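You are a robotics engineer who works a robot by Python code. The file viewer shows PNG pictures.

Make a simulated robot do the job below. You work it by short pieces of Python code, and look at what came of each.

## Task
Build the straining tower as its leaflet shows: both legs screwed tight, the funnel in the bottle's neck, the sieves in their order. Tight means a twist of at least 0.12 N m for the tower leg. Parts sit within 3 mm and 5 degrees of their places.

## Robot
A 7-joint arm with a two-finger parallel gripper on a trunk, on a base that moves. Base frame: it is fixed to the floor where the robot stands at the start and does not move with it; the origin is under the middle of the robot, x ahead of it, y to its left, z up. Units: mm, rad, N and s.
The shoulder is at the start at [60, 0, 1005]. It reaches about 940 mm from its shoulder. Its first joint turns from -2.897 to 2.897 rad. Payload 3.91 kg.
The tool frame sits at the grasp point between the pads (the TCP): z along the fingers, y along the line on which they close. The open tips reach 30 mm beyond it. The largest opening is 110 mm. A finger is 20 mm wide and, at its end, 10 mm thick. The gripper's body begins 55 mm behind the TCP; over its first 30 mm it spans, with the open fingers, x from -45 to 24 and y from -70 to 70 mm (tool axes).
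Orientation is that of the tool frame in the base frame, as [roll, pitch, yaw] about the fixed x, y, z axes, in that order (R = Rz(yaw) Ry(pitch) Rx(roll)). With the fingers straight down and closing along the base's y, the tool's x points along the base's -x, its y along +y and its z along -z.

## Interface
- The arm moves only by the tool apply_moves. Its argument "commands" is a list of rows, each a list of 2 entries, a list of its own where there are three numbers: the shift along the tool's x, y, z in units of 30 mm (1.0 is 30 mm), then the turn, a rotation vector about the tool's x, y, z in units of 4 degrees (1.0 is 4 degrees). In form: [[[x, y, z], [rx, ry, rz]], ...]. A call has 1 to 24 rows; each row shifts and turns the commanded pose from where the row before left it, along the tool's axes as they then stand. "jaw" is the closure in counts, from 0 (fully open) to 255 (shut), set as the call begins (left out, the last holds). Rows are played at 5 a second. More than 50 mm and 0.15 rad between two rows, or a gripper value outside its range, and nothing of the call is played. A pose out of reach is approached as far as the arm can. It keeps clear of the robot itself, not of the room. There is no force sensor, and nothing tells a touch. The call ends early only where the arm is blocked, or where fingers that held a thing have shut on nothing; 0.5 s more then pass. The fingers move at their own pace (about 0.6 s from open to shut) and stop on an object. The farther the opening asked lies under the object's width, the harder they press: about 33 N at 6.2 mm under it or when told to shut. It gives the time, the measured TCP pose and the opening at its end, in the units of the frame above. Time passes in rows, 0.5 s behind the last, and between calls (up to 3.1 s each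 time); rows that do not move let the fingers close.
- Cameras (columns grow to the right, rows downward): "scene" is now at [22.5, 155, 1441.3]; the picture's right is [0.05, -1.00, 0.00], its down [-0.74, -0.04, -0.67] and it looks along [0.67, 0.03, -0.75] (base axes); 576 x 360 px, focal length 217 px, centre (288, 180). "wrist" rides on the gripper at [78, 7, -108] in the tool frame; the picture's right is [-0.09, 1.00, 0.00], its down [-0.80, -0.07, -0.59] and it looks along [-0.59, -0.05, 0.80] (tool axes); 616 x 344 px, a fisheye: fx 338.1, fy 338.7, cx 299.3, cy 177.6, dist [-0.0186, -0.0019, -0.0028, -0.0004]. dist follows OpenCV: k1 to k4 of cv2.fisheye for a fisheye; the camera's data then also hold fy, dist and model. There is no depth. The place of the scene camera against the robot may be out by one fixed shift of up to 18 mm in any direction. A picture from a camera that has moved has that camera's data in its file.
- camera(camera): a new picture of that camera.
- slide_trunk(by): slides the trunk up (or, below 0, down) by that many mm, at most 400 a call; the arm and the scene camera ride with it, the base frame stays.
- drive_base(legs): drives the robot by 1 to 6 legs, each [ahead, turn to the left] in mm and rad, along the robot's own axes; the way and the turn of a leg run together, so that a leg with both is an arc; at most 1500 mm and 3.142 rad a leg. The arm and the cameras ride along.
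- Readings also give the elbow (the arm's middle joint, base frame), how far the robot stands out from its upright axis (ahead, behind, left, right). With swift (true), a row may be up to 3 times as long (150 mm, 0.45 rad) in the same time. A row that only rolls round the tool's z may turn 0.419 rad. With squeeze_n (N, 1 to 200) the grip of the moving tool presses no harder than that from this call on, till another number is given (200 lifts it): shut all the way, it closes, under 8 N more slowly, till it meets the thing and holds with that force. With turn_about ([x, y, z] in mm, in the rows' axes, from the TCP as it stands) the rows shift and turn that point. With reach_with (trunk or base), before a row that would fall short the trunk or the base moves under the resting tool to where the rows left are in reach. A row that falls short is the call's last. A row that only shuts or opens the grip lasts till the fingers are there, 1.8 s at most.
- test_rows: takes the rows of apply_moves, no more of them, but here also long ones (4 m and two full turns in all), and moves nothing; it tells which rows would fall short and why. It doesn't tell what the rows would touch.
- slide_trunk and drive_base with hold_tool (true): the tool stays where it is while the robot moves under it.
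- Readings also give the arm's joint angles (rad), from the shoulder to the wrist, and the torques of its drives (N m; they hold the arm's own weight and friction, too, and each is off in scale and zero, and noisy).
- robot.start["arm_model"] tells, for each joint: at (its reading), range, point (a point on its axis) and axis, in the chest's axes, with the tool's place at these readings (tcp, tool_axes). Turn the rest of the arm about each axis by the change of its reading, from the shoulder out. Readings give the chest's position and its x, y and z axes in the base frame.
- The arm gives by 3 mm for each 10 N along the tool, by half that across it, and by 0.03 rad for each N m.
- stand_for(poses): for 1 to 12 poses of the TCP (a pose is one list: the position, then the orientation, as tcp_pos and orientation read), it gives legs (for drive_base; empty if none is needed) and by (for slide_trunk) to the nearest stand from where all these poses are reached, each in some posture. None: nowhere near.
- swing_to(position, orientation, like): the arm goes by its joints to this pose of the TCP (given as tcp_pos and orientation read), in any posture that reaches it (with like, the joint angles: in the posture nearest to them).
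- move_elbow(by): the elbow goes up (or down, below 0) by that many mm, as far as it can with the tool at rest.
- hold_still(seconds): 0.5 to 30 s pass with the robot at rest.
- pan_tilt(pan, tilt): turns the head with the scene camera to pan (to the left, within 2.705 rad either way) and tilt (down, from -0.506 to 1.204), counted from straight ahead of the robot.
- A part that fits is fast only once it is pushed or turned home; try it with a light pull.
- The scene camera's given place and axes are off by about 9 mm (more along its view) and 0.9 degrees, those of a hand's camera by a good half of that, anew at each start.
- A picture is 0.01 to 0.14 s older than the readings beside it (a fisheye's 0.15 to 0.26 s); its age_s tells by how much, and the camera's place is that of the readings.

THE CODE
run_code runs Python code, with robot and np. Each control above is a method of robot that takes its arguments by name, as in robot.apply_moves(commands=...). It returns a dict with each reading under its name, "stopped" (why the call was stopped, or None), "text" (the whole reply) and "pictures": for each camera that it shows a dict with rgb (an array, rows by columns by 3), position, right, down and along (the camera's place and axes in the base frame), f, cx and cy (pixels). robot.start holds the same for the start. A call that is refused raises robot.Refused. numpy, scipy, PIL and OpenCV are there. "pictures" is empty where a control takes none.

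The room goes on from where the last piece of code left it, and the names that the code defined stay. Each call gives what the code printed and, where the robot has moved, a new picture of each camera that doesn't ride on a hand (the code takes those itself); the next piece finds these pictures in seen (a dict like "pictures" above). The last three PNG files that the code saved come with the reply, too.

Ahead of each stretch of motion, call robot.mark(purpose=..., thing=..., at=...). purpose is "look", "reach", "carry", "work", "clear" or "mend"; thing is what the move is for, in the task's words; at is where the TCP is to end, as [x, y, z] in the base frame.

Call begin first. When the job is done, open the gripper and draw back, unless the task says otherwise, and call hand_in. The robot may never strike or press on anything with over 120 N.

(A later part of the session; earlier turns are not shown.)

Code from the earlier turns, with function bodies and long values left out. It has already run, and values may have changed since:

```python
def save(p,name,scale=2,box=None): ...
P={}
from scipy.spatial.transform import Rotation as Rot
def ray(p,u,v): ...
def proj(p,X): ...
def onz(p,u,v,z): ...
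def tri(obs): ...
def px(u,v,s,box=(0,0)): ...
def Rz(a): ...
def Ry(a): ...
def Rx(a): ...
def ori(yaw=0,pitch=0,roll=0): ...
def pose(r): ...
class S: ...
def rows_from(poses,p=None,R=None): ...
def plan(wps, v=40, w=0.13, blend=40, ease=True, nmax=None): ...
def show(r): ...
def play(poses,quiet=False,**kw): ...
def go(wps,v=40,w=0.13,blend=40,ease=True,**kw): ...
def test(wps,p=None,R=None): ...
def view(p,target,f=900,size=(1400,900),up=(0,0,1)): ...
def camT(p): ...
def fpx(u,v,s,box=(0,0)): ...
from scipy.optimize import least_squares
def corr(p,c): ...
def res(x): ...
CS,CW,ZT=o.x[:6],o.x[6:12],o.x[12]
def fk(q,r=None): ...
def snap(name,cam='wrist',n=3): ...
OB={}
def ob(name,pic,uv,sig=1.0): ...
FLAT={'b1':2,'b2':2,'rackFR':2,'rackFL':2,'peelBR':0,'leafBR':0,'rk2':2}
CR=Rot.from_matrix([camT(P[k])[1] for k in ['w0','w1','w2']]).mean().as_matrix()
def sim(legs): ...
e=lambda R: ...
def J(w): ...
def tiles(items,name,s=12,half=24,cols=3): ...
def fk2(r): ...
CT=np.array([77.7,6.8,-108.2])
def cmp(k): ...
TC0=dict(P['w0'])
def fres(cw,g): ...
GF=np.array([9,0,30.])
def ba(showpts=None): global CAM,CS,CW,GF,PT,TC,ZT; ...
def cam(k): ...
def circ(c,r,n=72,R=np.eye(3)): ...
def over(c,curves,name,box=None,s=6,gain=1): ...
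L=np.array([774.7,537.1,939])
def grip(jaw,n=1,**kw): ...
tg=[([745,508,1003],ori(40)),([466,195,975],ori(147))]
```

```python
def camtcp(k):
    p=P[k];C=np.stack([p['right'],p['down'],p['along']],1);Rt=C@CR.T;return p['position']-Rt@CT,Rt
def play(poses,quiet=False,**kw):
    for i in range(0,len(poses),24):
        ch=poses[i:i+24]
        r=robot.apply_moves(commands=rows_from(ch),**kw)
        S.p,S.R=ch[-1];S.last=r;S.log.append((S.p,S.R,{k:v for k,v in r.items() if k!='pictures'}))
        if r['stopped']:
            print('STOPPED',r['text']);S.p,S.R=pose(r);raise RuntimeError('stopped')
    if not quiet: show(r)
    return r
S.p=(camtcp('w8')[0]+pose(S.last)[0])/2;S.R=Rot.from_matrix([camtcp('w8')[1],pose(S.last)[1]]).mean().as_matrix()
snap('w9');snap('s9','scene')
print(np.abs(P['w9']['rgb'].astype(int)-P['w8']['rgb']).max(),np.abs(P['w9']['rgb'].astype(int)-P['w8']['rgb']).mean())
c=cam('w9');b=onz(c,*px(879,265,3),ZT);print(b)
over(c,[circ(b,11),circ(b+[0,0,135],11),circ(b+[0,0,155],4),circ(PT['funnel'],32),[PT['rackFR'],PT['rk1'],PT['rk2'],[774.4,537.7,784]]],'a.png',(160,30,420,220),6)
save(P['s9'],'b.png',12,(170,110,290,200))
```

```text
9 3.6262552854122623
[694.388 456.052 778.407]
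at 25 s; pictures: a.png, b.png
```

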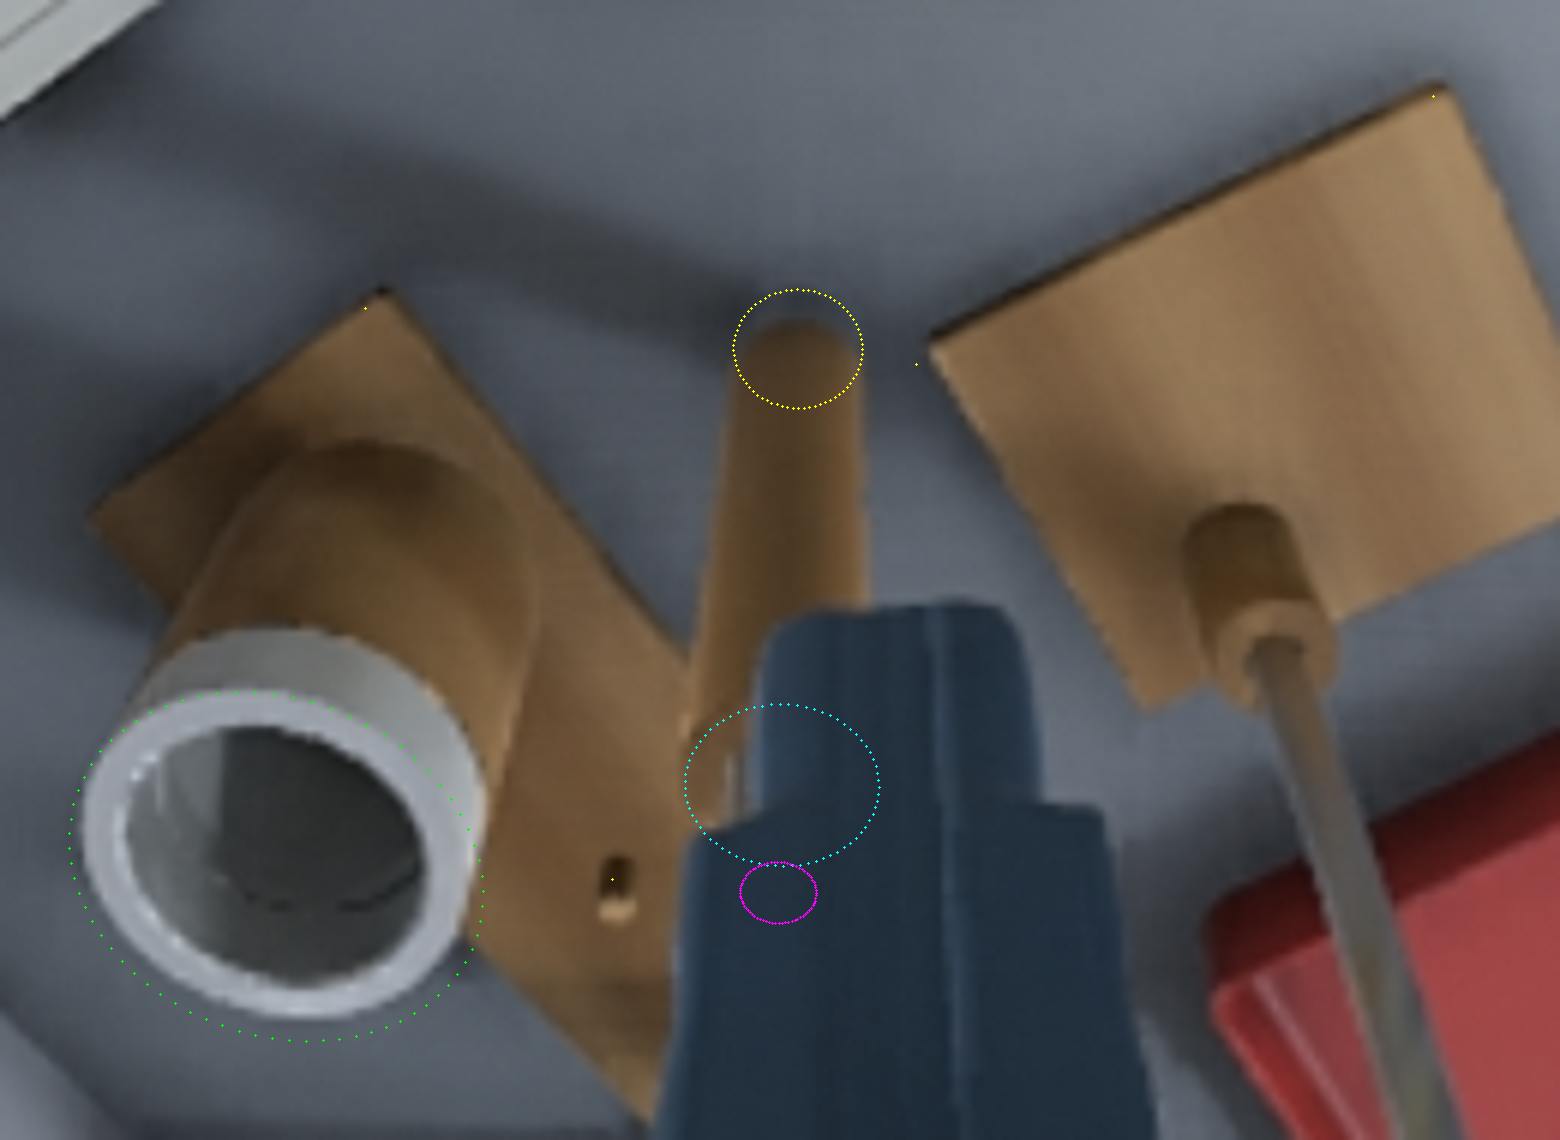

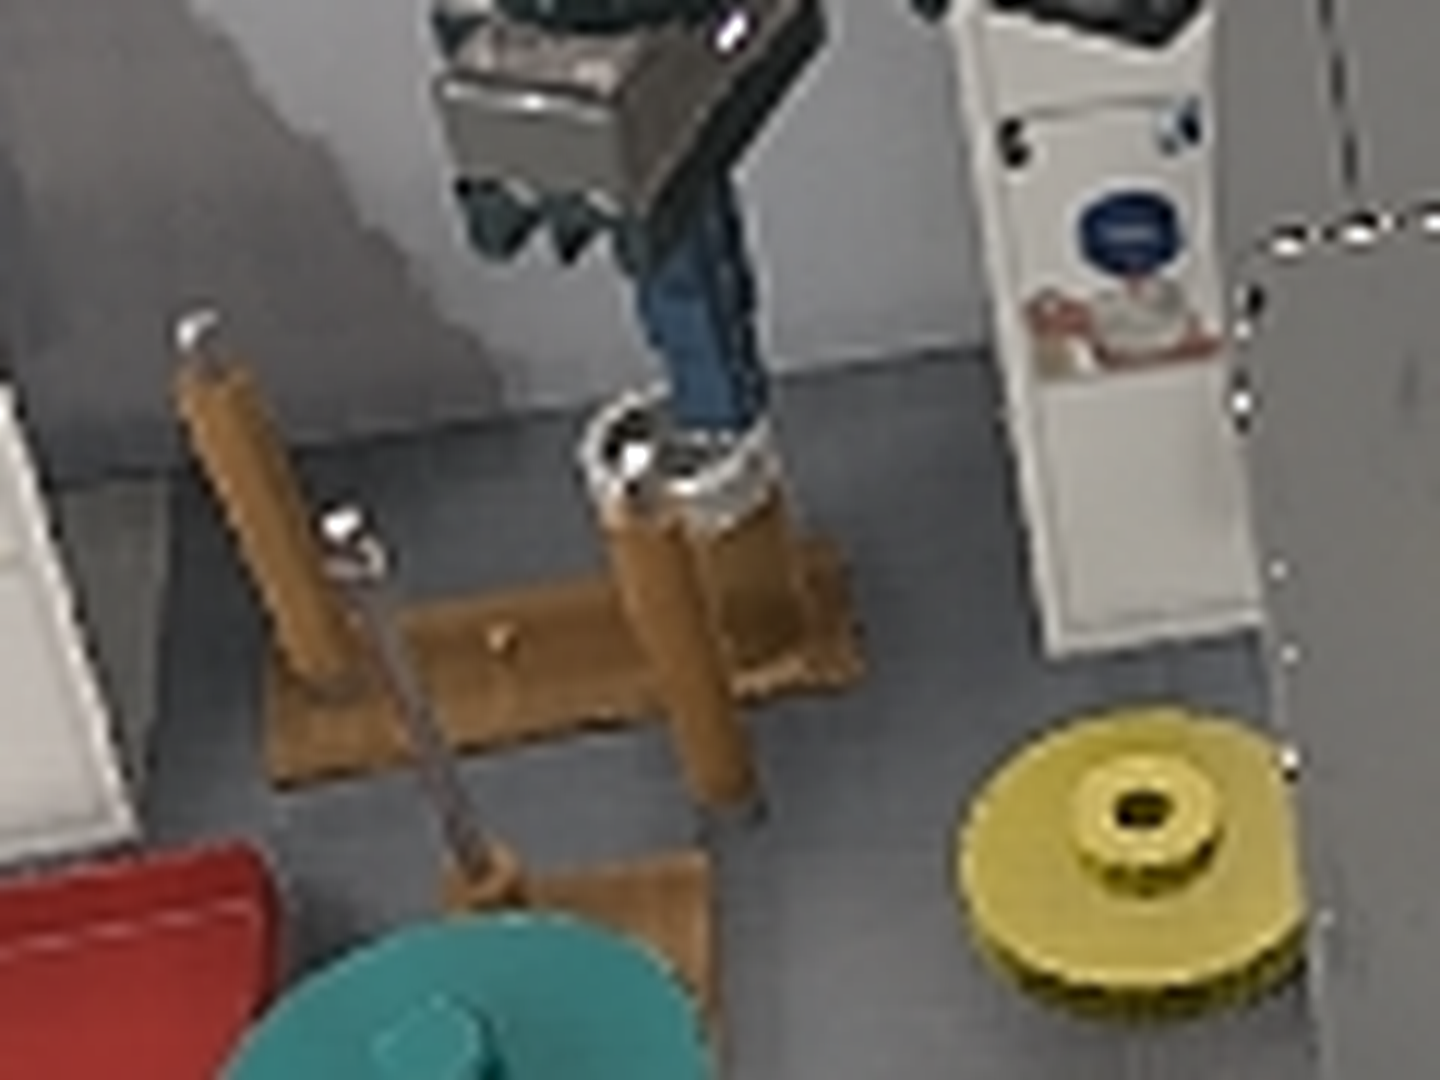

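```python
Bx=(160,30)
for n,q in dict(rackFR=(383,291),rk1=(929,345),rk2=(1445,86),funnel=(275,853),peg=(617,912)).items(): ob(n,'w9',px(*q,6,Bx))
for n,q in dict(rackFL=(964,177),funnel=(155,277),peg=(580,246),leg1=(1006,697),peelBR=(1139,189)).items(): ob(n,'w7',px(*q,4,(160,0)))
for n,q in dict(rackFL=(1316,222),leg2=(762,1124)).items(): ob(n,'w5',px(*q,5,(160,20)))
import inspect
SW=[1.,1.,1.,.08,.08,.08]
def ba(showpts=None):
    global CAM,PT,CS,CW,ZT,GF,TC
    ns=[n for n in OB if len(OB[n])>1];pics=sorted({k for n in ns for k in OB[n]})
    X0=np.array([tri([(corr(P[k],CS if k[0]=='s' else CW),*uv) for k,(uv,s) in OB[n].items()])[0] for n in ns]);m=len(pics);b=16
    def cams(x): return {k:corr(corr(P[k],x[b+6*i:b+6+6*i]),x[:6] if k[0]=='s' else x[6:12]) for i,k in enumerate(pics)}
    idx={k:[i for i,n in enumerate(ns) if k in OB[n]] for k in pics}
    sg=np.array([[5,5,5,.1,.1,.1] if k[0]=='s' else SW for k in pics])
    def res(x):
        X=x[b+6*m:].reshape(-1,3);C=cams(x)
        r=[x[:6]/[12,12,14,.6,.6,.6],x[6:12]/[3,3,4,.35,.35,.35],(x[b:b+6*m].reshape(-1,6)/sg).ravel(),fres(x[6:12],x[13:16])]
        for k in pics: r.append(((proj(C[k],X[idx[k]])-[OB[ns[i]][k][0] for i in idx[k]])/np.array([OB[ns[i]][k][1] for i in idx[k]])[:,None]).ravel())
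        r.append([(X[ns.index(n),2]-x[12]-h)/2 for n,h in FLAT.items() if n in ns])
        return np.concatenate(r)
    o=least_squares(res,np.r_[CS,CW,ZT,GF,np.zeros(6*m),X0.ravel()],loss='soft_l1',f_scale=2);x=o.x
    sd=np.sqrt(np.diag(np.linalg.inv(o.jac.T@o.jac)))
    CS,CW,ZT,GF=x[:6],x[6:12],x[12],x[13:16];CAM=cams(x);PT=dict(zip(ns,x[b+6*m:].reshape(-1,3)));TC=corr(TC0,CW)
    print('cost',o.cost,'CS',CS,'CW',CW,'+-',sd[6:12],'ZT',ZT,sd[12],GF)
    for i,n in enumerate(ns):
        if showpts is None or n in showpts: print(n,PT[n].round(1),sd[b+6*m+3*i:][:3].round(1),{k:round(float(np.linalg.norm(proj(CAM[k],PT[n])[0]-uv)),1) for k,(uv,s) in OB[n].items()})
FLAT.update(rackFR=3,rackFL=3,rk2=3)
ba(['leg1','leg2','peg','funnel','rackFR','rk1','rk2','rod'])
b=onz(cam('w9'),*px(879,265,3),ZT);print(b)
robot.mark(purpose='mend',thing='tower leg',at=[b[0],b[1],898])
go([([b[0],b[1],975],ori(115))],jaw=J(52),squeeze_n=200)
snap('w10');cmp('w10')
over(cam('w10'),[circ(b,11),circ(b+[0,0,135],11),circ(b+[0,0,155],3.3)],'a.png',(100,0,520,270),4)
```

```text
cost 37.46400841640836 CS [ 4.803 15.829 19.258 -0.743  0.456  0.172] CW [-4.044 -4.844 -4.068 -0.058 -0.167 -0.346] +- [0.415 0.691 1.049 0.176 0.133 0.103] ZT 776.6701590962371 2.003086026461583 [ 9.143  0.649 29.365]
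leg1 [768.2 593.4 938.4] [1.6 1.8 2.3] {'s1': 0.6, 'w1': 0.7, 'w2': 0.9, 's3': 0.7, 'w7': 0.2}
leg2 [775.7 537.9 937.5] [1.6 1.  2.1] {'s1': 0.4, 'w1': 0.7, 'w2': 0.5, 's3': 0.5, 'w4': 0.2, 'w5': 0.0}
funnel [784.9 464.  865.8] [1.2 0.8 1.8] {'s1': 0.6, 'w1': 1.5, 'w2': 0.6, 'w3': 0.3, 'w4': 1.9, 'w9': 0.9, 'w7': 0.8}
rackFR [756.  414.5 779.3] [1.3 1.  1.9] {'s1': 0.3, 'w1': 0.1, 'w2': 0.6, 'w3': 0.8, 'w4': 1.6, 'w9': 0.8}
rk1 [675.4 464.2 783.2] [1.4 1.4 2.9] {'w2': 0.3, 's1': 0.5, 'w3': 0.7, 'w9': 0.4}
rk2 [577.1 455.6 779.8] [1.2 1.2 2.2] {'w2': 0.5, 's1': 0.4, 'w3': 0.6, 'w9': 0.2}
rod [641.7 523.1 959.9] [5.  2.4 5.9] {'w3': 0.0, 's1': 0.0, 's3': 0.4}
peg [773.7 536.7 798.9] [1.6 1.5 3.9] {'w9': 0.5, 'w7': 0.4}
[696.778 457.46  776.67 ]
t 26.9 tcp [696.6 458.7 976.4] err [-0.178  1.24   1.4  ] roterr [-0.197 -0.256  0.084] w 52.0 stop None
  q [0.442, 0.665, 0.625, 1.436, -0.408, 1.169, -1.342] tq [-0.04, -19.6, 3.17, -6.78, -0.05, -0.1, 0.1] elbow [422.5, 263.8, 1288.0] chest [107.6, 221.8, 1004.2]
w10 cam->tcp [696.8 457.8 976.7] read [-0.2  0.9 -0.3] fk [ 3.  -0.9 -1.1] cmd [-0.  -0.3 -1.7] rot read [ 0.02 -0.04  0.04] fk [ 0.04  0.01 -0.  ] cmd [ 0.22  0.22 -0.04]
at 27 s; pictures: scene, a.png
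```

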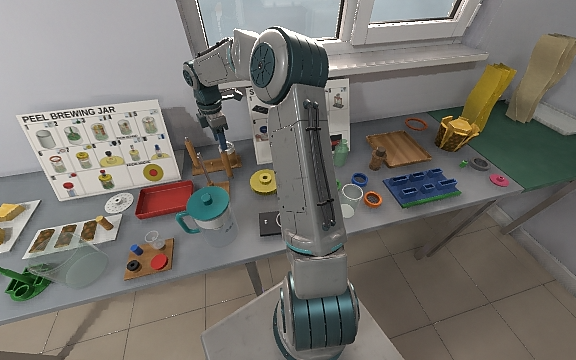

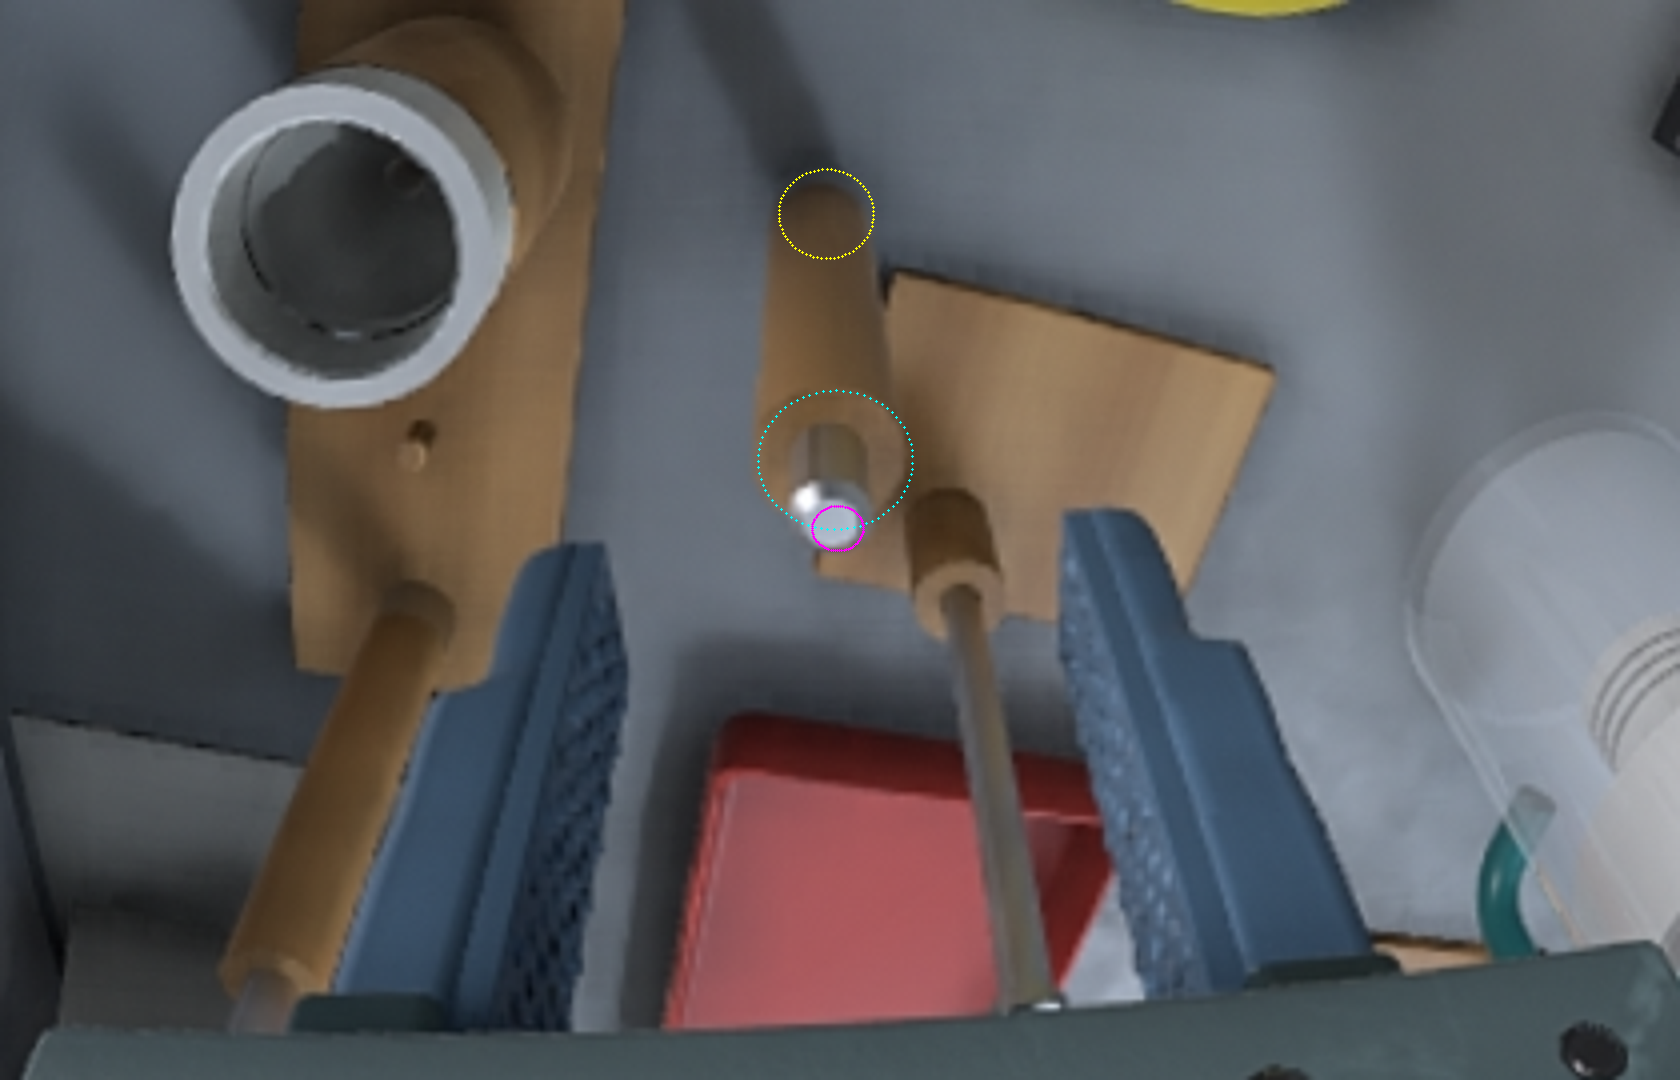

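```python
b=np.array([697.5,457.2,ZT])
go([([697.3,456.6,894],S.R)],v=25)
snap('w11');cmp('w11')
def tcam(k):
    c=dict(TC);c['rgb']=P[k]['rgb'];return c
h=camtcp('w11')[0][2]-ZT
over(tcam('w11'),[circ([0,0,h],11),circ([0,0,h-135],11),circ([0,0,h-155],3.3)],'a.png',(160,20,460,280),5)
```

```text
t 28.3 tcp [696.7 457.2 894.1] err [-0.6  0.6  0.1] roterr [-0.121 -0.283 -0.088] w 52.0 stop None
  q [0.419, 0.754, 0.571, 1.522, -0.463, 1.0, -1.299] tq [0.11, -20.35, 3.34, -6.27, -0.04, 0.02, 0.1] elbow [446.8, 267.6, 1259.0] chest [107.6, 221.6, 1004.3]
w11 cam->tcp [696.5 457.1 895. ] read [ 0.2  0.1 -0.9] fk [ 3.8 -2.1  0. ] cmd [ 0.8 -0.5 -1. ] rot read [ 0.06 -0.05  0.03] fk [-0.08 -0.05 -0.01] cmd [0.18 0.23 0.11]
at 28 s; pictures: scene, a.png
```

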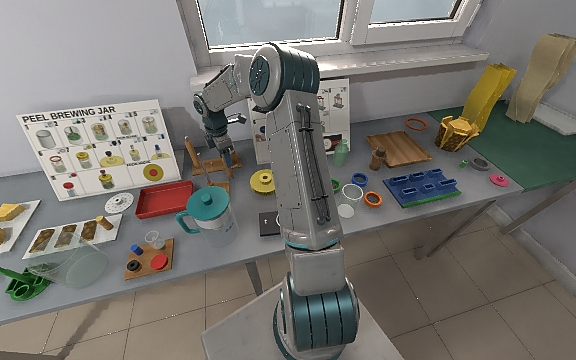

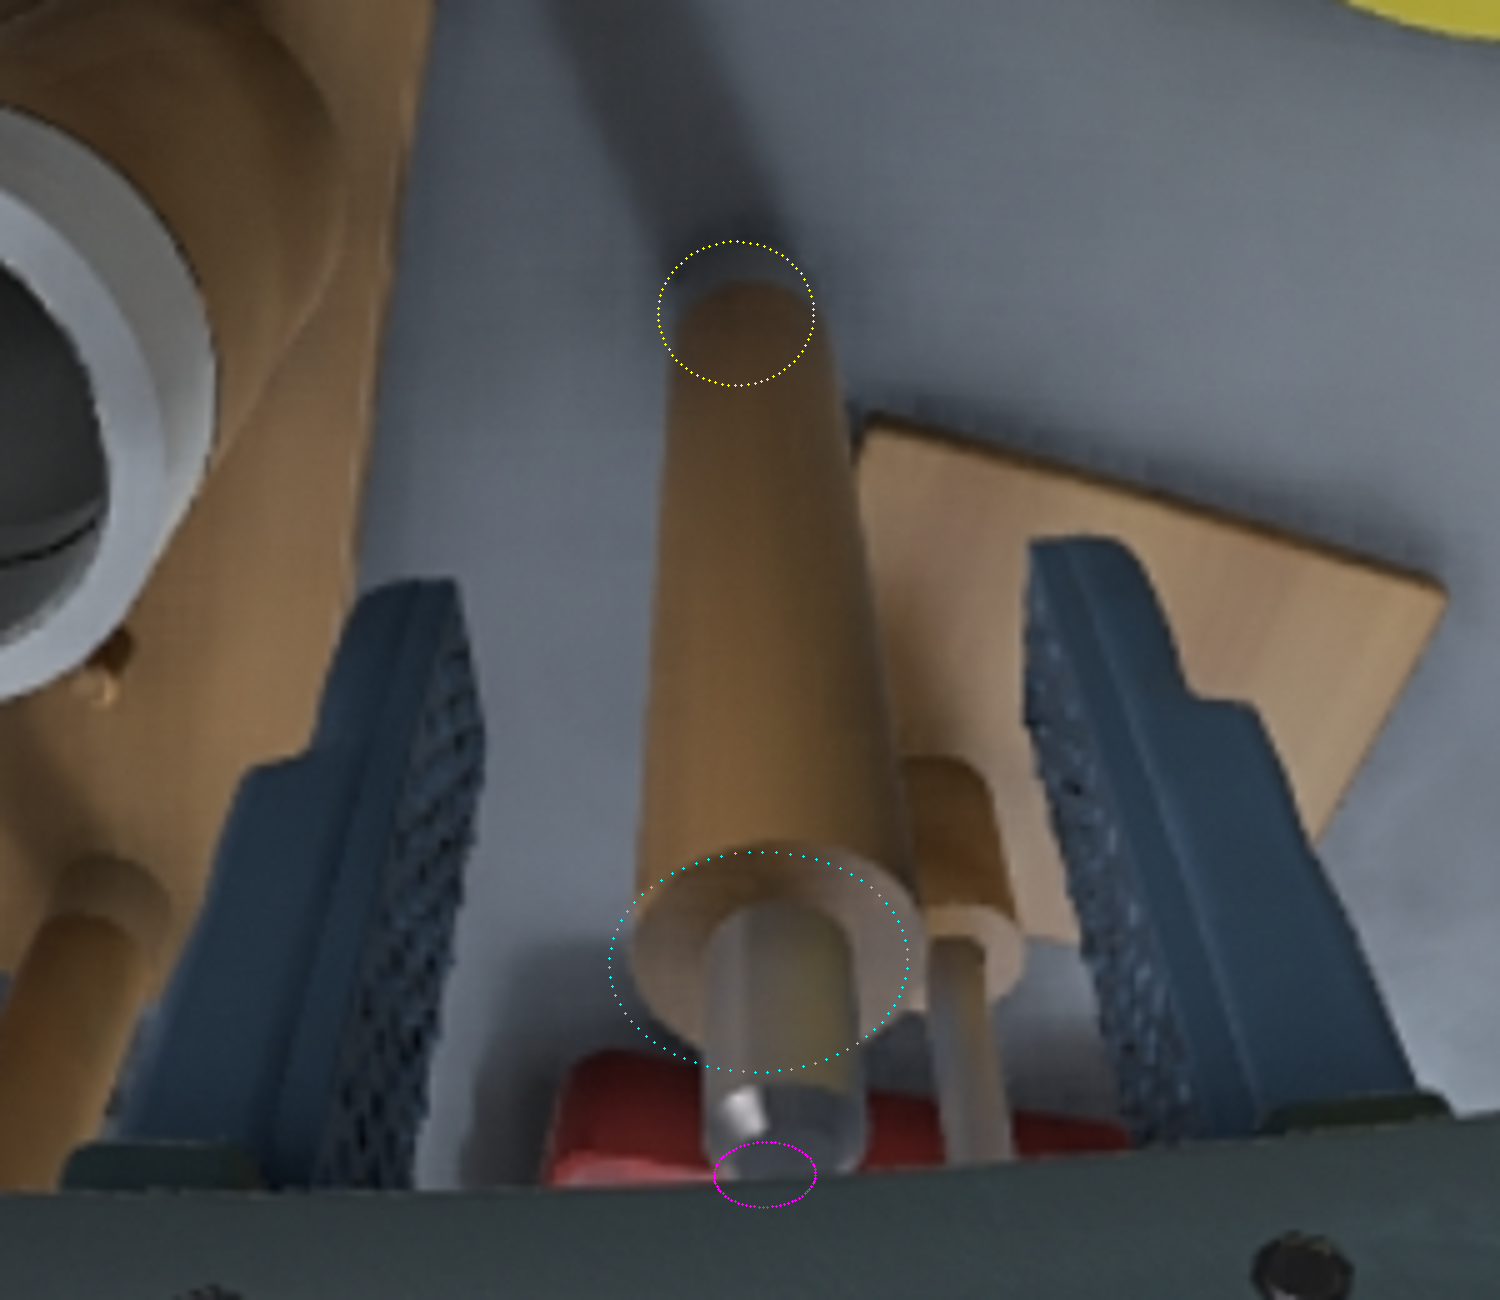

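```python
q=S.p+S.R@[0.4,1.4,0]
play([(q,S.R)]*3,jaw=255)
snap('w12')
robot.mark(purpose='carry',thing='tower leg',at=[466,195,925])
go([(S.p+[0,0,68],S.R),([466,195,962],ori(147))],v=30,blend=30)
snap('w13');cmp('w13');save(P['w13'],'a.png',3);print(S.last['text'])
```

```text
t 29.0 tcp [696.4 456.  895.3] err [0.2   0.354 1.3  ] roterr [-0.121 -0.283 -0.088] w 21.2 stop None
  q [0.421, 0.75, 0.572, 1.531, -0.461, 0.995, -1.299] tq [0.19, -20.06, 3.3, -6.02, -0.06, -0.01, 0.05] elbow [443.1, 268.7, 1263.6] chest [107.7, 221.6, 1004.2]
t 32.6 tcp [465.4 194.1 962.9] err [-0.6 -0.9  0.9] roterr [ 0.207 -0.27   0.113] w 20.9 stop None
  q [1.323, -0.03, 0.717, 2.368, 0.031, 0.794, -2.772] tq [-0.38, -5.32, -0.34, -6.34, -0.07, -0.08, 0.05] elbow [192.8, 245.3, 1384.3] chest [107.4, 221.7, 1004.0]
w13 cam->tcp [465.4 193.8 962.1] read [-0.   0.3  0.8] fk [ 3.  -0.8  1. ] cmd [ 0.6  1.2 -0.1] rot read [ 0.09 -0.11 -0.05] fk [-0.   -0.01  0.01] cmd [-0.12  0.16 -0.16]
t: 32.6
tcp_pos: [465.4, 194.1, 962.9]
orientation: [-3.136, -0.002, -0.574]
width: 20.9
joint angles: [1.323, -0.03, 0.717, 2.368, 0.031, 0.794, -2.772]
joint torques: [-0.38, -5.32, -0.34, -6.34, -0.07, -0.08, 0.05]
elbow: [192.8, 245.3, 1384.3]
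joints allow a turn about the tool's z of: [5.76, -0.175]
trunk travel left (down, up): [-450.0, 160.0]
robot x, y, heading: [111.7, 220.0, 0.423]
stands out: [374.0, 252.0, 258.0, 267.0]
chest position: [107.4, 221.7, 1004.0]
chest axes: [[0.9112, 0.412, 0.0001], [-0.412, 0.9112, -0.0002], [-0.0002, 0.0002, 1.0]]
head pan, tilt: [-0.548, 0.82]
at 33 s; pictures: scene, a.png
```

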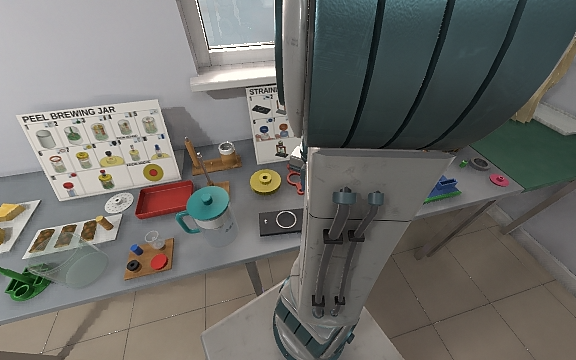

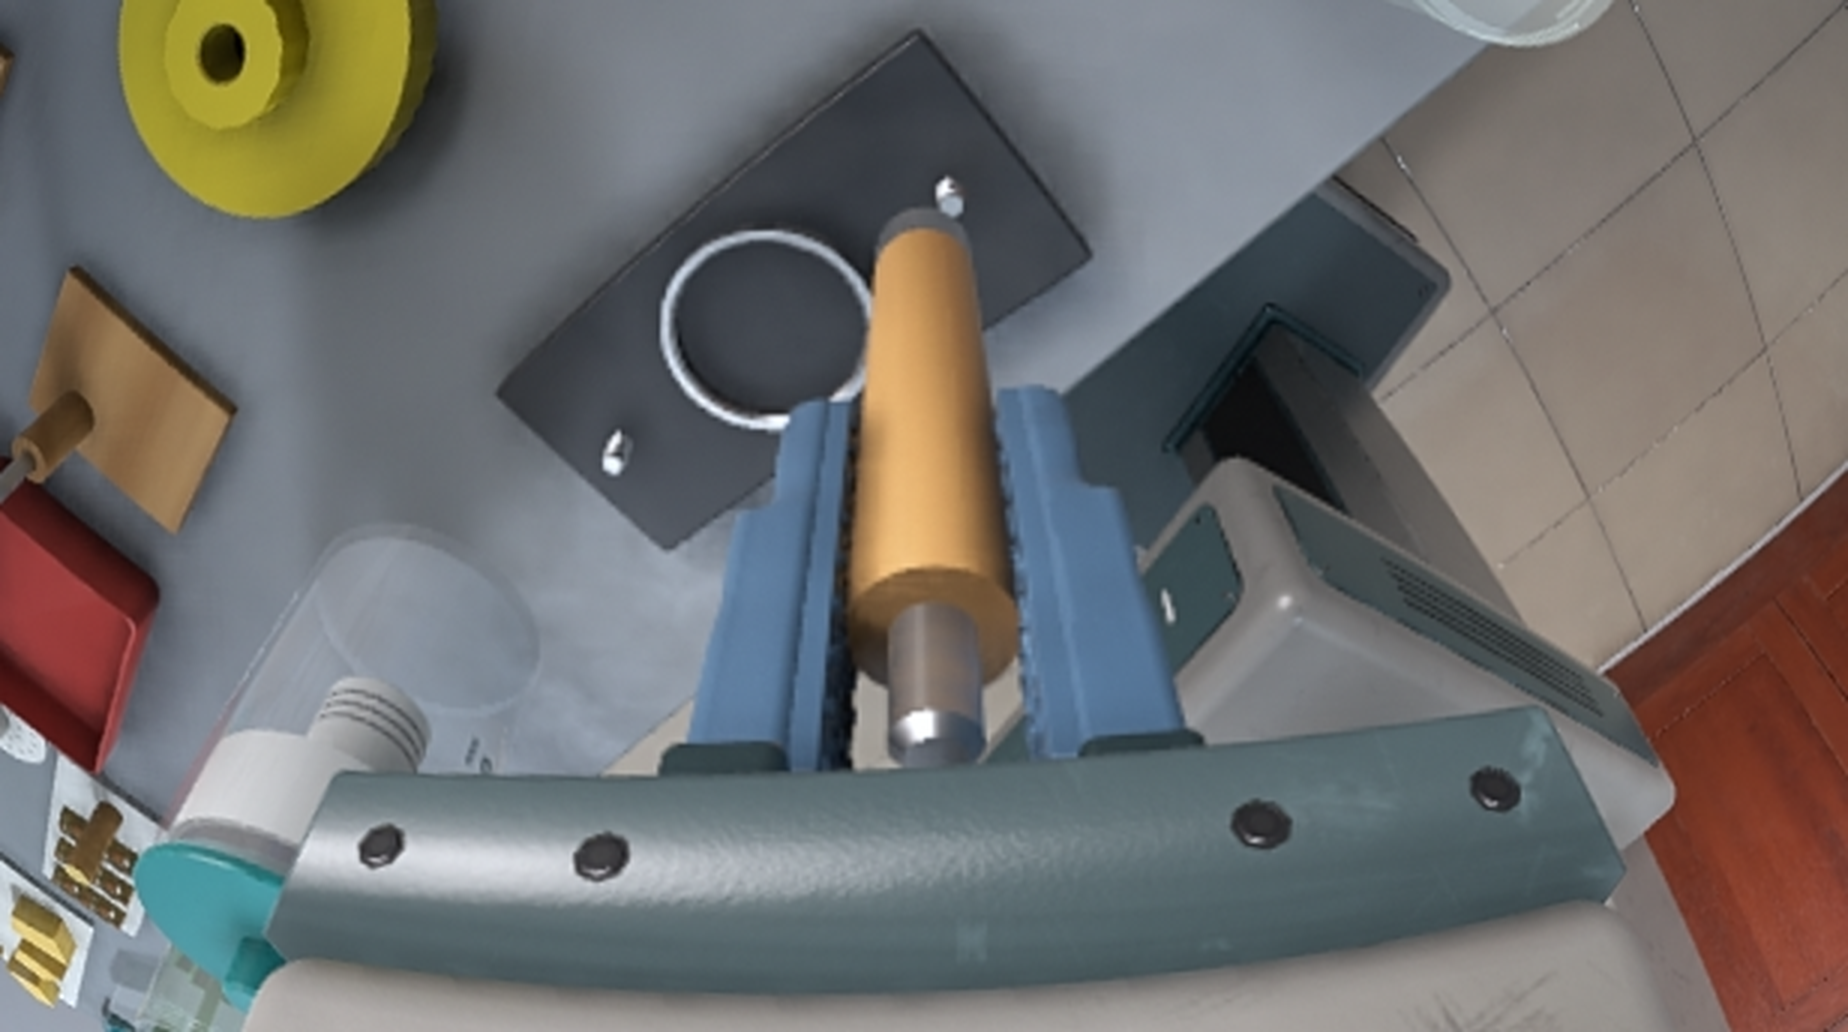

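```python
f1=tiles([('w13',314,66),('w13',205,150),('w13',306,16),('w13',362,85),('w13',168,131),('w13',222,181),
('w2',414,16),('w2',507,17),('w2',396,38),('w2',514,45),('w0',260,161),('w0',369,154),('w0',250,184),('w0',383,175),('w0',241,130),('w0',385,120)],'a.png',s=12,half=16,cols=4)
```

```text
at 33 s; pictures: a.png
```

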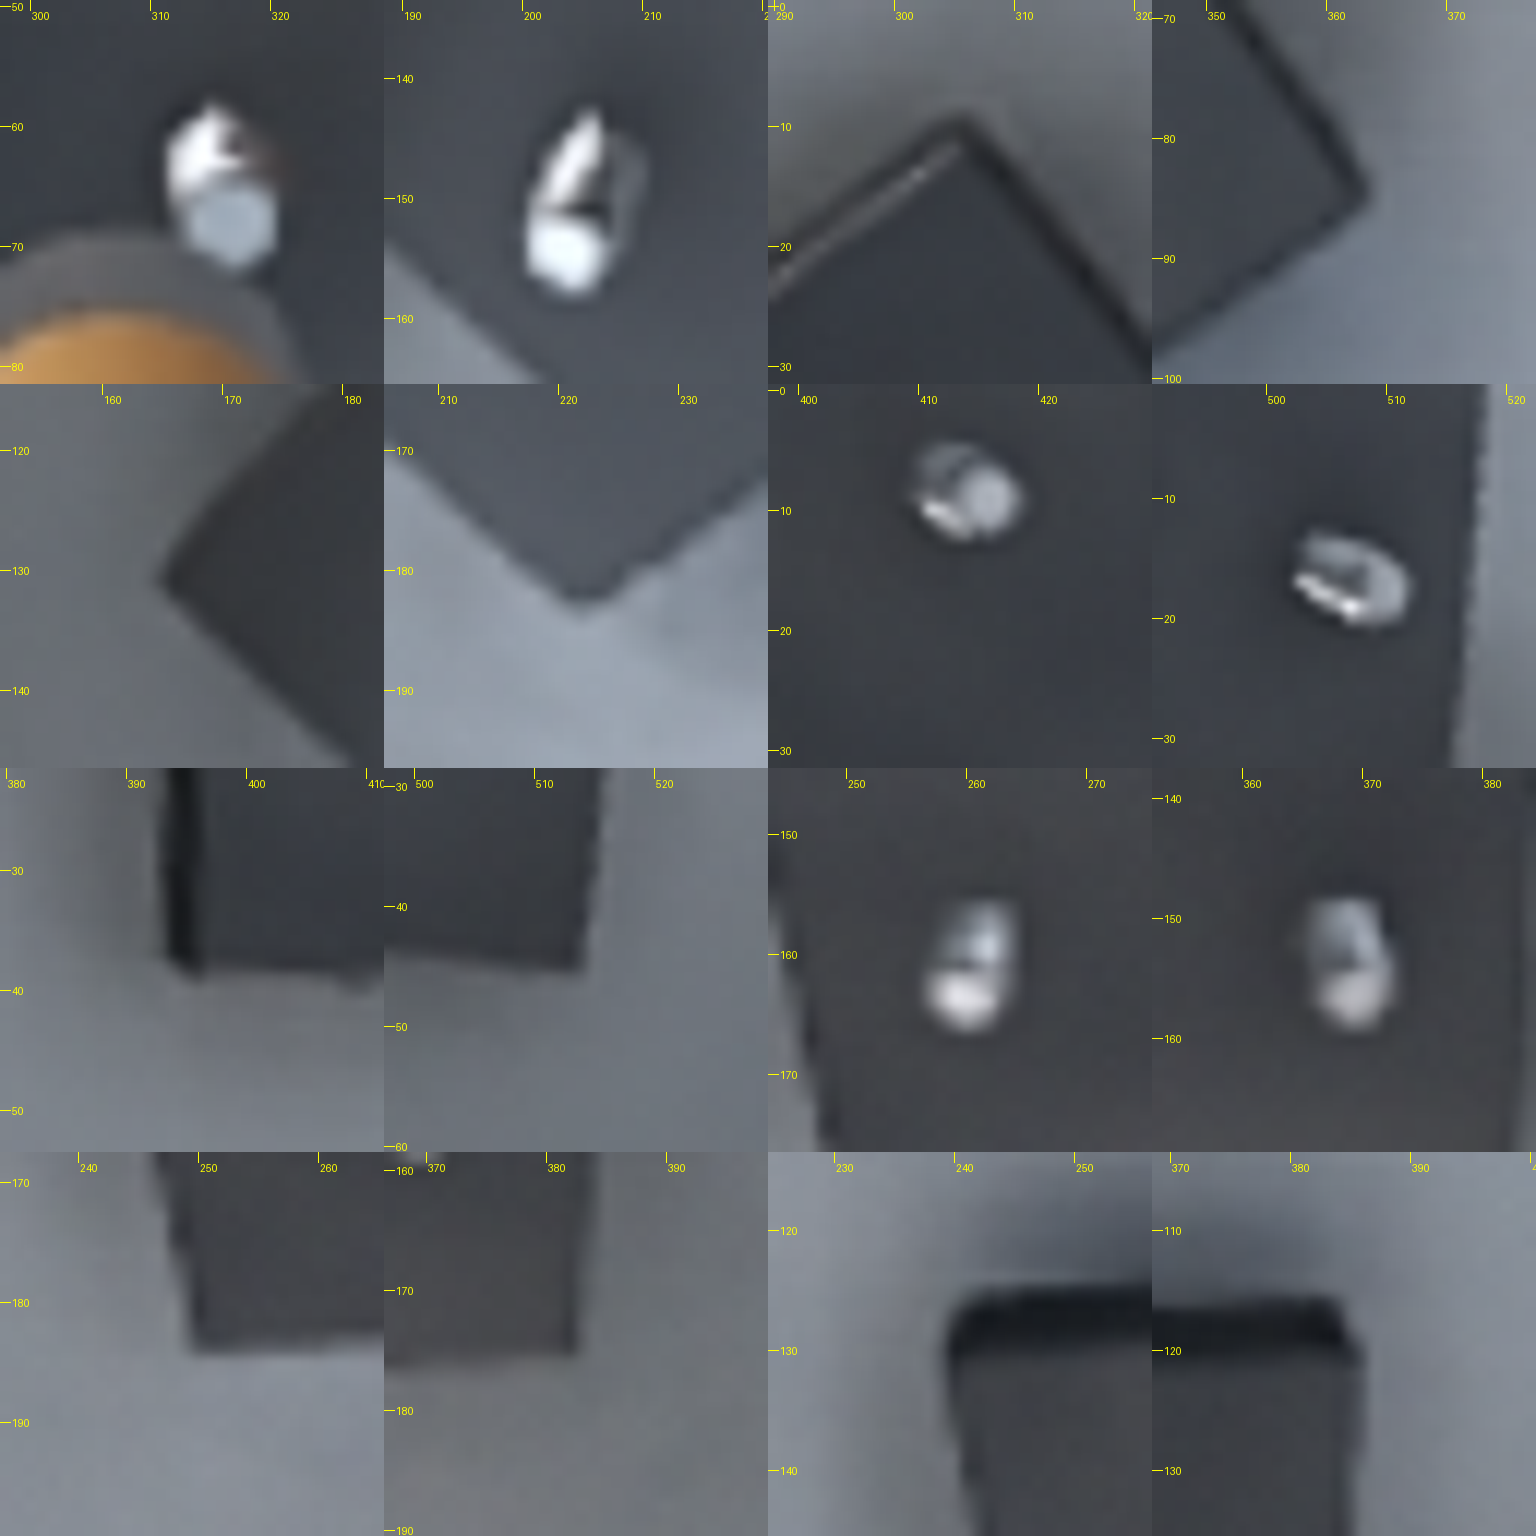

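```python
for n,k,q in [('studR','w13',(231,221)),('studL','w13',(566,257)),('plFarR','w13',(962,142)),('plNearR','w13',(1368,202)),('plFarL','w13',(157,583)),('plNearL','w13',(585,616)),('studR','w2',(989,499)),('studL','w2',(1380,593)),('plFarR','w2',(200,974)),('plFarL','w2',(583,974)),('studR','w0',(965,999)),('studL','w0',(1353,999)),('plFarR','w0',(192,1357)),('plFarL','w0',(577,1357)),('plNearR','w0',(944,1352)),('plNearL','w0',(1364,1350))]: ob(n,k,f1(*q),.5)
ob('yel','w13',px(221,53,3));ob('rk1','w13',px(71,270,3));ob('rk2','w13',px(233,413,3))
for n in ['studL','studR']:
    for k in ['s1','s3']:
        if k in OB[n]: ob(n,k,OB[n][k][0],2.5)
for n,q in dict(rk1=(895,275),rk2=(1276,371),peg=(413,458),funnel=(332,248)).items(): ob(n,'w10',px(*q,4,(100,0)))
ba(['studL','studR','plFarR','plFarL','plNearR','plNearL','yel','rk1','rk2','leg1','funnel'])
for k in CAM:
    if k[0]=='w':print(k,CAM[k]['position']-corr(P[k],CW)['position'])
over(tcam('w13'),[circ([0,0,118.3],11),circ([0,0,118.3-135],11),circ([0,0,118.3-155],3.3)],'a.png',(240,50,380,270),7)
```

```text
cost 69.52441457878984 CS [ 4.853 17.65  18.316 -0.603  0.513  0.153] CW [-3.632 -4.813 -5.065 -0.068 -0.322 -0.307] +- [0.375 0.64  1.002 0.147 0.118 0.088] ZT 777.012636577227 1.8568447326165092 [ 9.201  0.888 29.376]
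studL [464.  328.1 807. ] [0.8 1.1 1.8] {'s1': 2.1, 'w0': 0.1, 'w2': 0.5, 's3': 1.2, 'w13': 0.2}
studR [464.6 193.2 805.4] [0.8 0.9 1.8] {'s1': 1.3, 'w0': 0.1, 'w2': 0.2, 'w13': 0.2}
plFarL [505.4 350.4 792.1] [0.8 1.2 1.9] {'s1': 0.7, 'w0': 0.2, 'w2': 0.5, 'w13': 0.2}
plFarR [506.  172.2 792.4] [0.9 0.9 2. ] {'s1': 0.2, 'w0': 0.8, 'w2': 0.4, 'w13': 0.4}
leg1 [768.1 593.4 938.6] [1.5 1.8 2.2] {'s1': 0.7, 'w1': 0.7, 'w2': 1.1, 's3': 0.8, 'w7': 0.3}
funnel [784.5 464.  867. ] [0.9 0.7 1.7] {'s1': 0.6, 'w1': 1.2, 'w2': 0.9, 'w3': 0.8, 'w4': 2.0, 'w9': 1.5, 'w7': 0.3, 'w10': 2.1}
yel [648.9 320.1 811.7] [1.3 1.2 2.1] {'w2': 0.2, 's1': 0.2, 'w3': 0.2, 'w13': 0.1}
rk1 [675.7 464.2 781.6] [0.9 1.1 2. ] {'w2': 0.6, 's1': 0.5, 'w3': 0.7, 'w9': 0.5, 'w13': 1.5, 'w10': 1.0}
rk2 [576.6 454.4 780.3] [0.9 1.  1.7] {'w2': 0.7, 's1': 0.4, 'w3': 0.8, 'w9': 1.2, 'w13': 0.6, 'w10': 4.3}
plNearR [423.  171.9 791. ] [0.9 0.9 1.9] {'w13': 0.2, 'w0': 0.3}
plNearL [421.8 349.9 792.2] [0.8 1.2 1.9] {'w13': 0.5, 'w0': 0.6}
w0 [ 0.192  0.216 -0.426]
w1 [-0.568 -0.399 -1.163]
w10 [-0.839 -0.59  -0.34 ]
w13 [4.522 4.46  0.447]
w2 [-0.122 -0.715  1.175]
w3 [-0.56  -0.033  0.084]
w4 [-0.544  0.596  0.262]
w5 [ 0.114 -0.504 -0.294]
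w7 [-0.555 -0.388 -0.565]
w9 [1.066 1.063 1.175]
at 33 s; pictures: a.png
```

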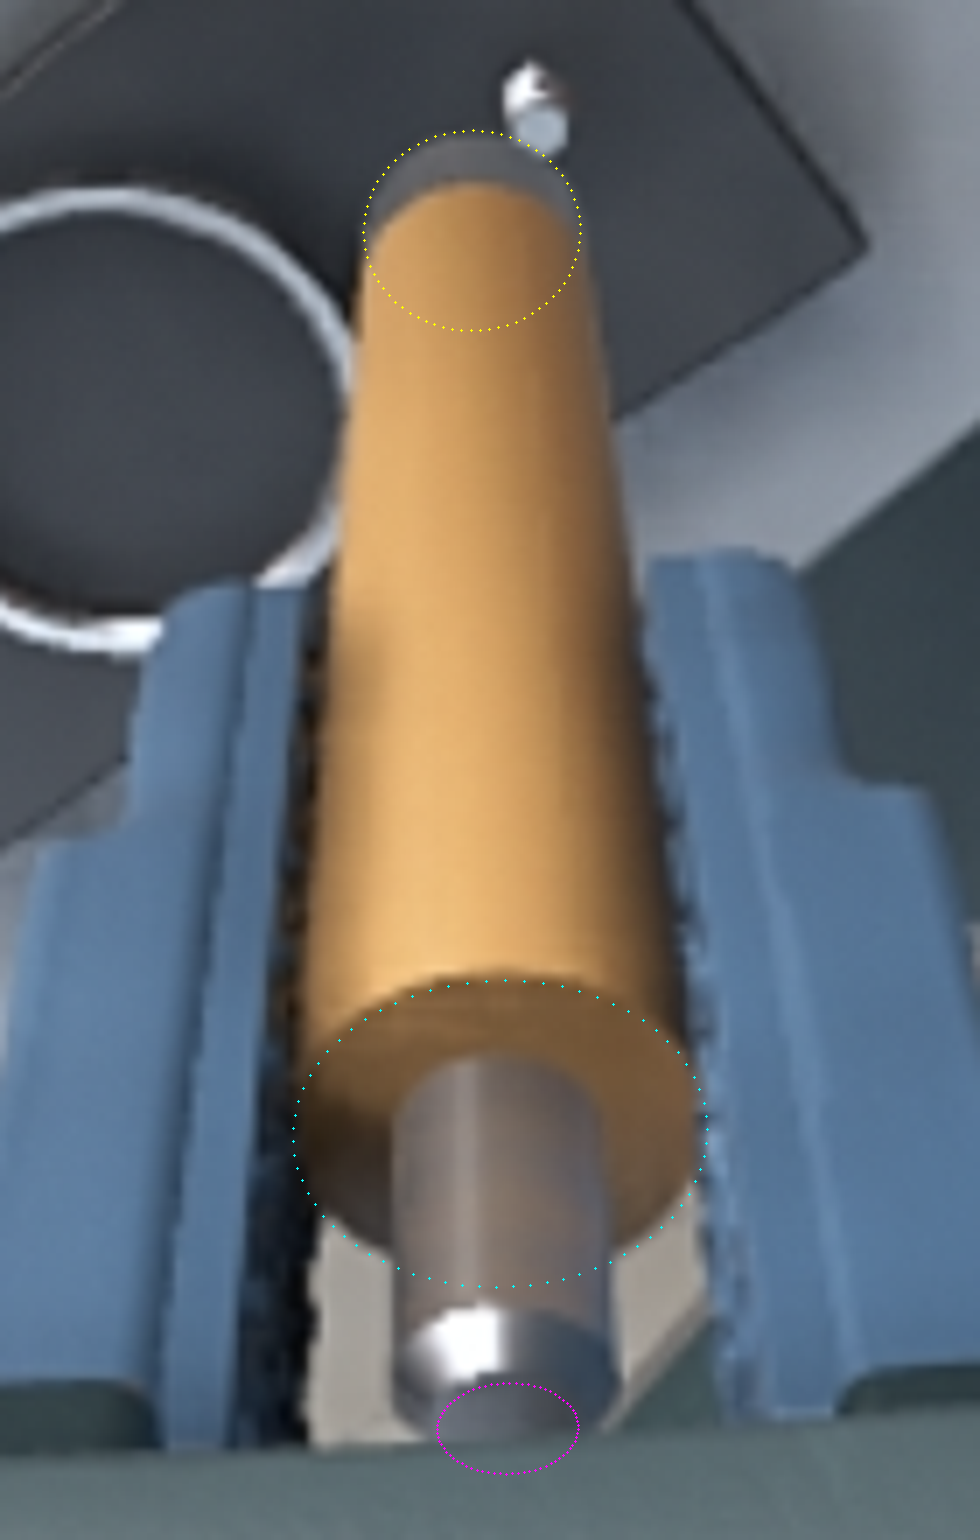

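```python
PRE={'w0','w1','w2','s0','s1','s2'};OD=np.zeros(3)
def odo(p,k,d):
    if k not in PRE: return p
    q=dict(p);Q=Rz(d[2]);q['position']=Q@p['position']+[d[0],d[1],0]
    for a in ['right','down','along']:q[a]=Q@p[a]
    return q
def cam(k): return CAM[k] if k in CAM else corr(odo(P[k],k,OD),CS if k[0]=='s' else CW)
def ba(showpts=None):
    global CAM,PT,CS,CW,ZT,GF,TC,OD
    ns=[n for n in OB if len(OB[n])>1];pics=sorted({k for n in ns for k in OB[n]})
    X0=np.array([tri([(cam(k),*uv) for k,(uv,s) in OB[n].items()])[0] for n in ns]);m=len(pics);b=19
    def cams(x): return {k:corr(corr(odo(P[k],k,x[16:19]),x[b+6*i:b+6+6*i]),x[:6] if k[0]=='s' else x[6:12]) for i,k in enumerate(pics)}
    idx={k:[i for i,n in enumerate(ns) if k in OB[n]] for k in pics}
    sg=np.array([[5,5,5,.1,.1,.1] if k[0]=='s' else SW for k in pics])
    def res(x):
        X=x[b+6*m:].reshape(-1,3);C=cams(x)
        r=[x[:6]/[12,12,14,.6,.6,.6],x[6:12]/[3,3,4,.35,.35,.35],(x[b:b+6*m].reshape(-1,6)/sg).ravel(),fres(x[6:12],x[13:16]),x[16:19]/[15,15,2]]
        for k in pics: r.append(((proj(C[k],X[idx[k]])-[OB[ns[i]][k][0] for i in idx[k]])/np.array([OB[ns[i]][k][1] for i in idx[k]])[:,None]).ravel())
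        r.append([(X[ns.index(n),2]-x[12]-h)/2 for n,h in FLAT.items() if n in ns])
        return np.concatenate(r)
    o=least_squares(res,np.r_[CS,CW,ZT,GF,OD,np.zeros(6*m),X0.ravel()],loss='soft_l1',f_scale=2);x=o.x
    sd=np.sqrt(np.diag(np.linalg.inv(o.jac.T@o.jac)))
    CS,CW,ZT,GF,OD=x[:6],x[6:12],x[12],x[13:16],x[16:19];CAM=cams(x);PT=dict(zip(ns,x[b+6*m:].reshape(-1,3)));TC=corr(TC0,CW)
    print('cost',o.cost,'CS',CS,'CW',CW,'+-',sd[6:12],'ZT',ZT,sd[12],GF,'OD',OD)
    for i,n in enumerate(ns):
        if showpts is None or n in showpts: print(n,PT[n].round(1),sd[b+6*m+3*i:][:3].round(1),{k:round(float(np.linalg.norm(proj(CAM[k],PT[n])[0]-uv)),1) for k,(uv,s) in OB[n].items()})
    print({k:(CAM[k]['position']-corr(odo(P[k],k,OD),CW)['position']).round(1).tolist() for k in CAM if k[0]=='w'})
ba(['studL','studR','plFarR','plFarL','plNearR','plNearL','yel','rk1','rk2','leg1','funnel'])
```

```text
cost 63.26104865941383 CS [ 6.703 18.189 16.219 -0.669  0.416  0.223] CW [-3.605 -4.421 -5.252  0.109 -0.329 -0.291] +- [0.438 0.674 1.036 0.166 0.139 0.093] ZT 774.4289968819159 2.1071652151312223 [ 9.21   0.985 29.598] OD [ 1.803 -8.757  0.468]
studL [462.7 324.2 806.8] [1.1 1.6 2.1] {'s1': 2.3, 'w0': 0.1, 'w2': 0.4, 's3': 1.9, 'w13': 0.2}
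studR [463.6 189.2 806.1] [1.2 1.5 2.2] {'s1': 1.5, 'w0': 0.1, 'w2': 0.1, 'w13': 0.1}
plFarL [504.1 346.9 791.5] [1.1 1.6 2.2] {'s1': 0.8, 'w0': 0.2, 'w2': 0.5, 'w13': 0.2}
plFarR [505.  168.3 793. ] [1.1 1.4 2.4] {'s1': 0.1, 'w0': 0.6, 'w2': 0.1, 'w13': 0.3}
leg1 [768.5 594.6 937. ] [1.5 1.8 2.3] {'s1': 0.8, 'w1': 1.0, 'w2': 1.4, 's3': 1.2, 'w7': 0.4}
funnel [784.8 463.8 865.3] [1.  0.8 1.8] {'s1': 0.5, 'w1': 1.2, 'w2': 0.7, 'w3': 0.7, 'w4': 2.0, 'w9': 1.5, 'w7': 0.2, 'w10': 2.3}
yel [649.2 318.6 808.9] [1.3 1.3 2.5] {'w2': 0.0, 's1': 0.3, 'w3': 0.1, 'w13': 0.1}
rk1 [675.5 463.9 778.9] [0.9 1.1 2.3] {'w2': 0.7, 's1': 0.5, 'w3': 1.0, 'w9': 0.5, 'w13': 1.2, 'w10': 0.9}
rk2 [575.7 453.8 777.5] [1.  1.1 2. ] {'w2': 0.9, 's1': 0.5, 'w3': 1.2, 'w9': 1.5, 'w13': 0.3, 'w10': 4.0}
plNearR [422.1 167.8 791.9] [1.4 1.5 2.3] {'w13': 0.1, 'w0': 0.2}
plNearL [420.5 345.9 791.8] [1.2 1.7 2.2] {'w13': 0.4, 'w0': 0.4}
{'w0': [0.2, 0.8, -0.1], 'w1': [-0.2, -0.5, -1.1], 'w10': [-1.0, -0.8, -0.6], 'w13': [2.9, 1.1, 0.5], 'w2': [-0.1, -0.3, 1.3], 'w3': [-0.8, -0.1, 0.4], 'w4': [-0.5, 0.8, 0.2], 'w5': [-0.2, -0.6, -0.6], 'w7': [-0.6, -0.2, -0.6], 'w9': [0.9, 0.7, 0.8]}
at 33 s; pictures: none, as the robot has not moved
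```

```python
PL={'studR':[0,-67.5,14.2],'studL':[0,67.5,14.2],'plFarR':[41.6,-89.2,0],'plFarL':[41.6,89.2,0],'plNearR':[-41.6,-89.2,0],'plNearL':[-41.6,89.2,0]}
def ccam(k):
    # camera placed by the commanded position and the measured orientation
    p=P[k];R=Rot.from_matrix([camtcp(k)[1],p['tcp'][1],fk2(p['rd'])[1]]).mean().as_matrix();c=dict(TC);c['rgb']=p['rgb']
    c['position']=p['cmd'][0]+R@TC['position']
    for a in ['right','down','along']:c[a]=R@TC[a]
    c['R']=R;c['t']=p['cmd'][0];return c
def pnp(k,obs,model=PL,x0=[463,257,792,0,0,0],tilt=.3):
    c=ccam(k);X=np.array([model[n] for n in obs],float);U=np.array(list(obs.values()))
    T=lambda x,X:X@Rot.from_rotvec(np.radians(x[3:])).as_matrix().T+x[:3]
    o=least_squares(lambda x:np.r_[(proj(c,T(x,X))-U).ravel()/.4,x[3:5]/tilt],x0)
    print(k,'pose',o.x.round(2),'res',(o.fun[:-2]*.4).round(1));return {n:T(o.x,np.array(model[n],float)) for n in model}
for t in [.3,3]:
    m=pnp('w13',{n:OB[n]['w13'][0] for n in PL},tilt=t);print(m['studR'],m['studL'])
c=ccam('w13');print('foot',c['t']+c['R']@[0,0,118.3])
```

```text
w13 pose [460.08 257.01 790.96   0.05  -0.01   0.55] res [-0.3  0.4  0.3 -0.3  0.2 -0.4  0.2  0.2  0.1 -0.1 -0.4  0.1]
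[460.728 189.496 805.097] [459.423 324.49  805.219]
w13 pose [460.05 257.03 790.83   0.14  -0.03   0.53] res [-0.3  0.4  0.4 -0.3  0.2 -0.3  0.2  0.3  0.  -0.1 -0.4  0.1]
[460.668 189.502 804.866] [459.408 324.496 805.195]
foot [466.417 195.3   843.701]
at 33 s; pictures: none, as the robot has not moved
```

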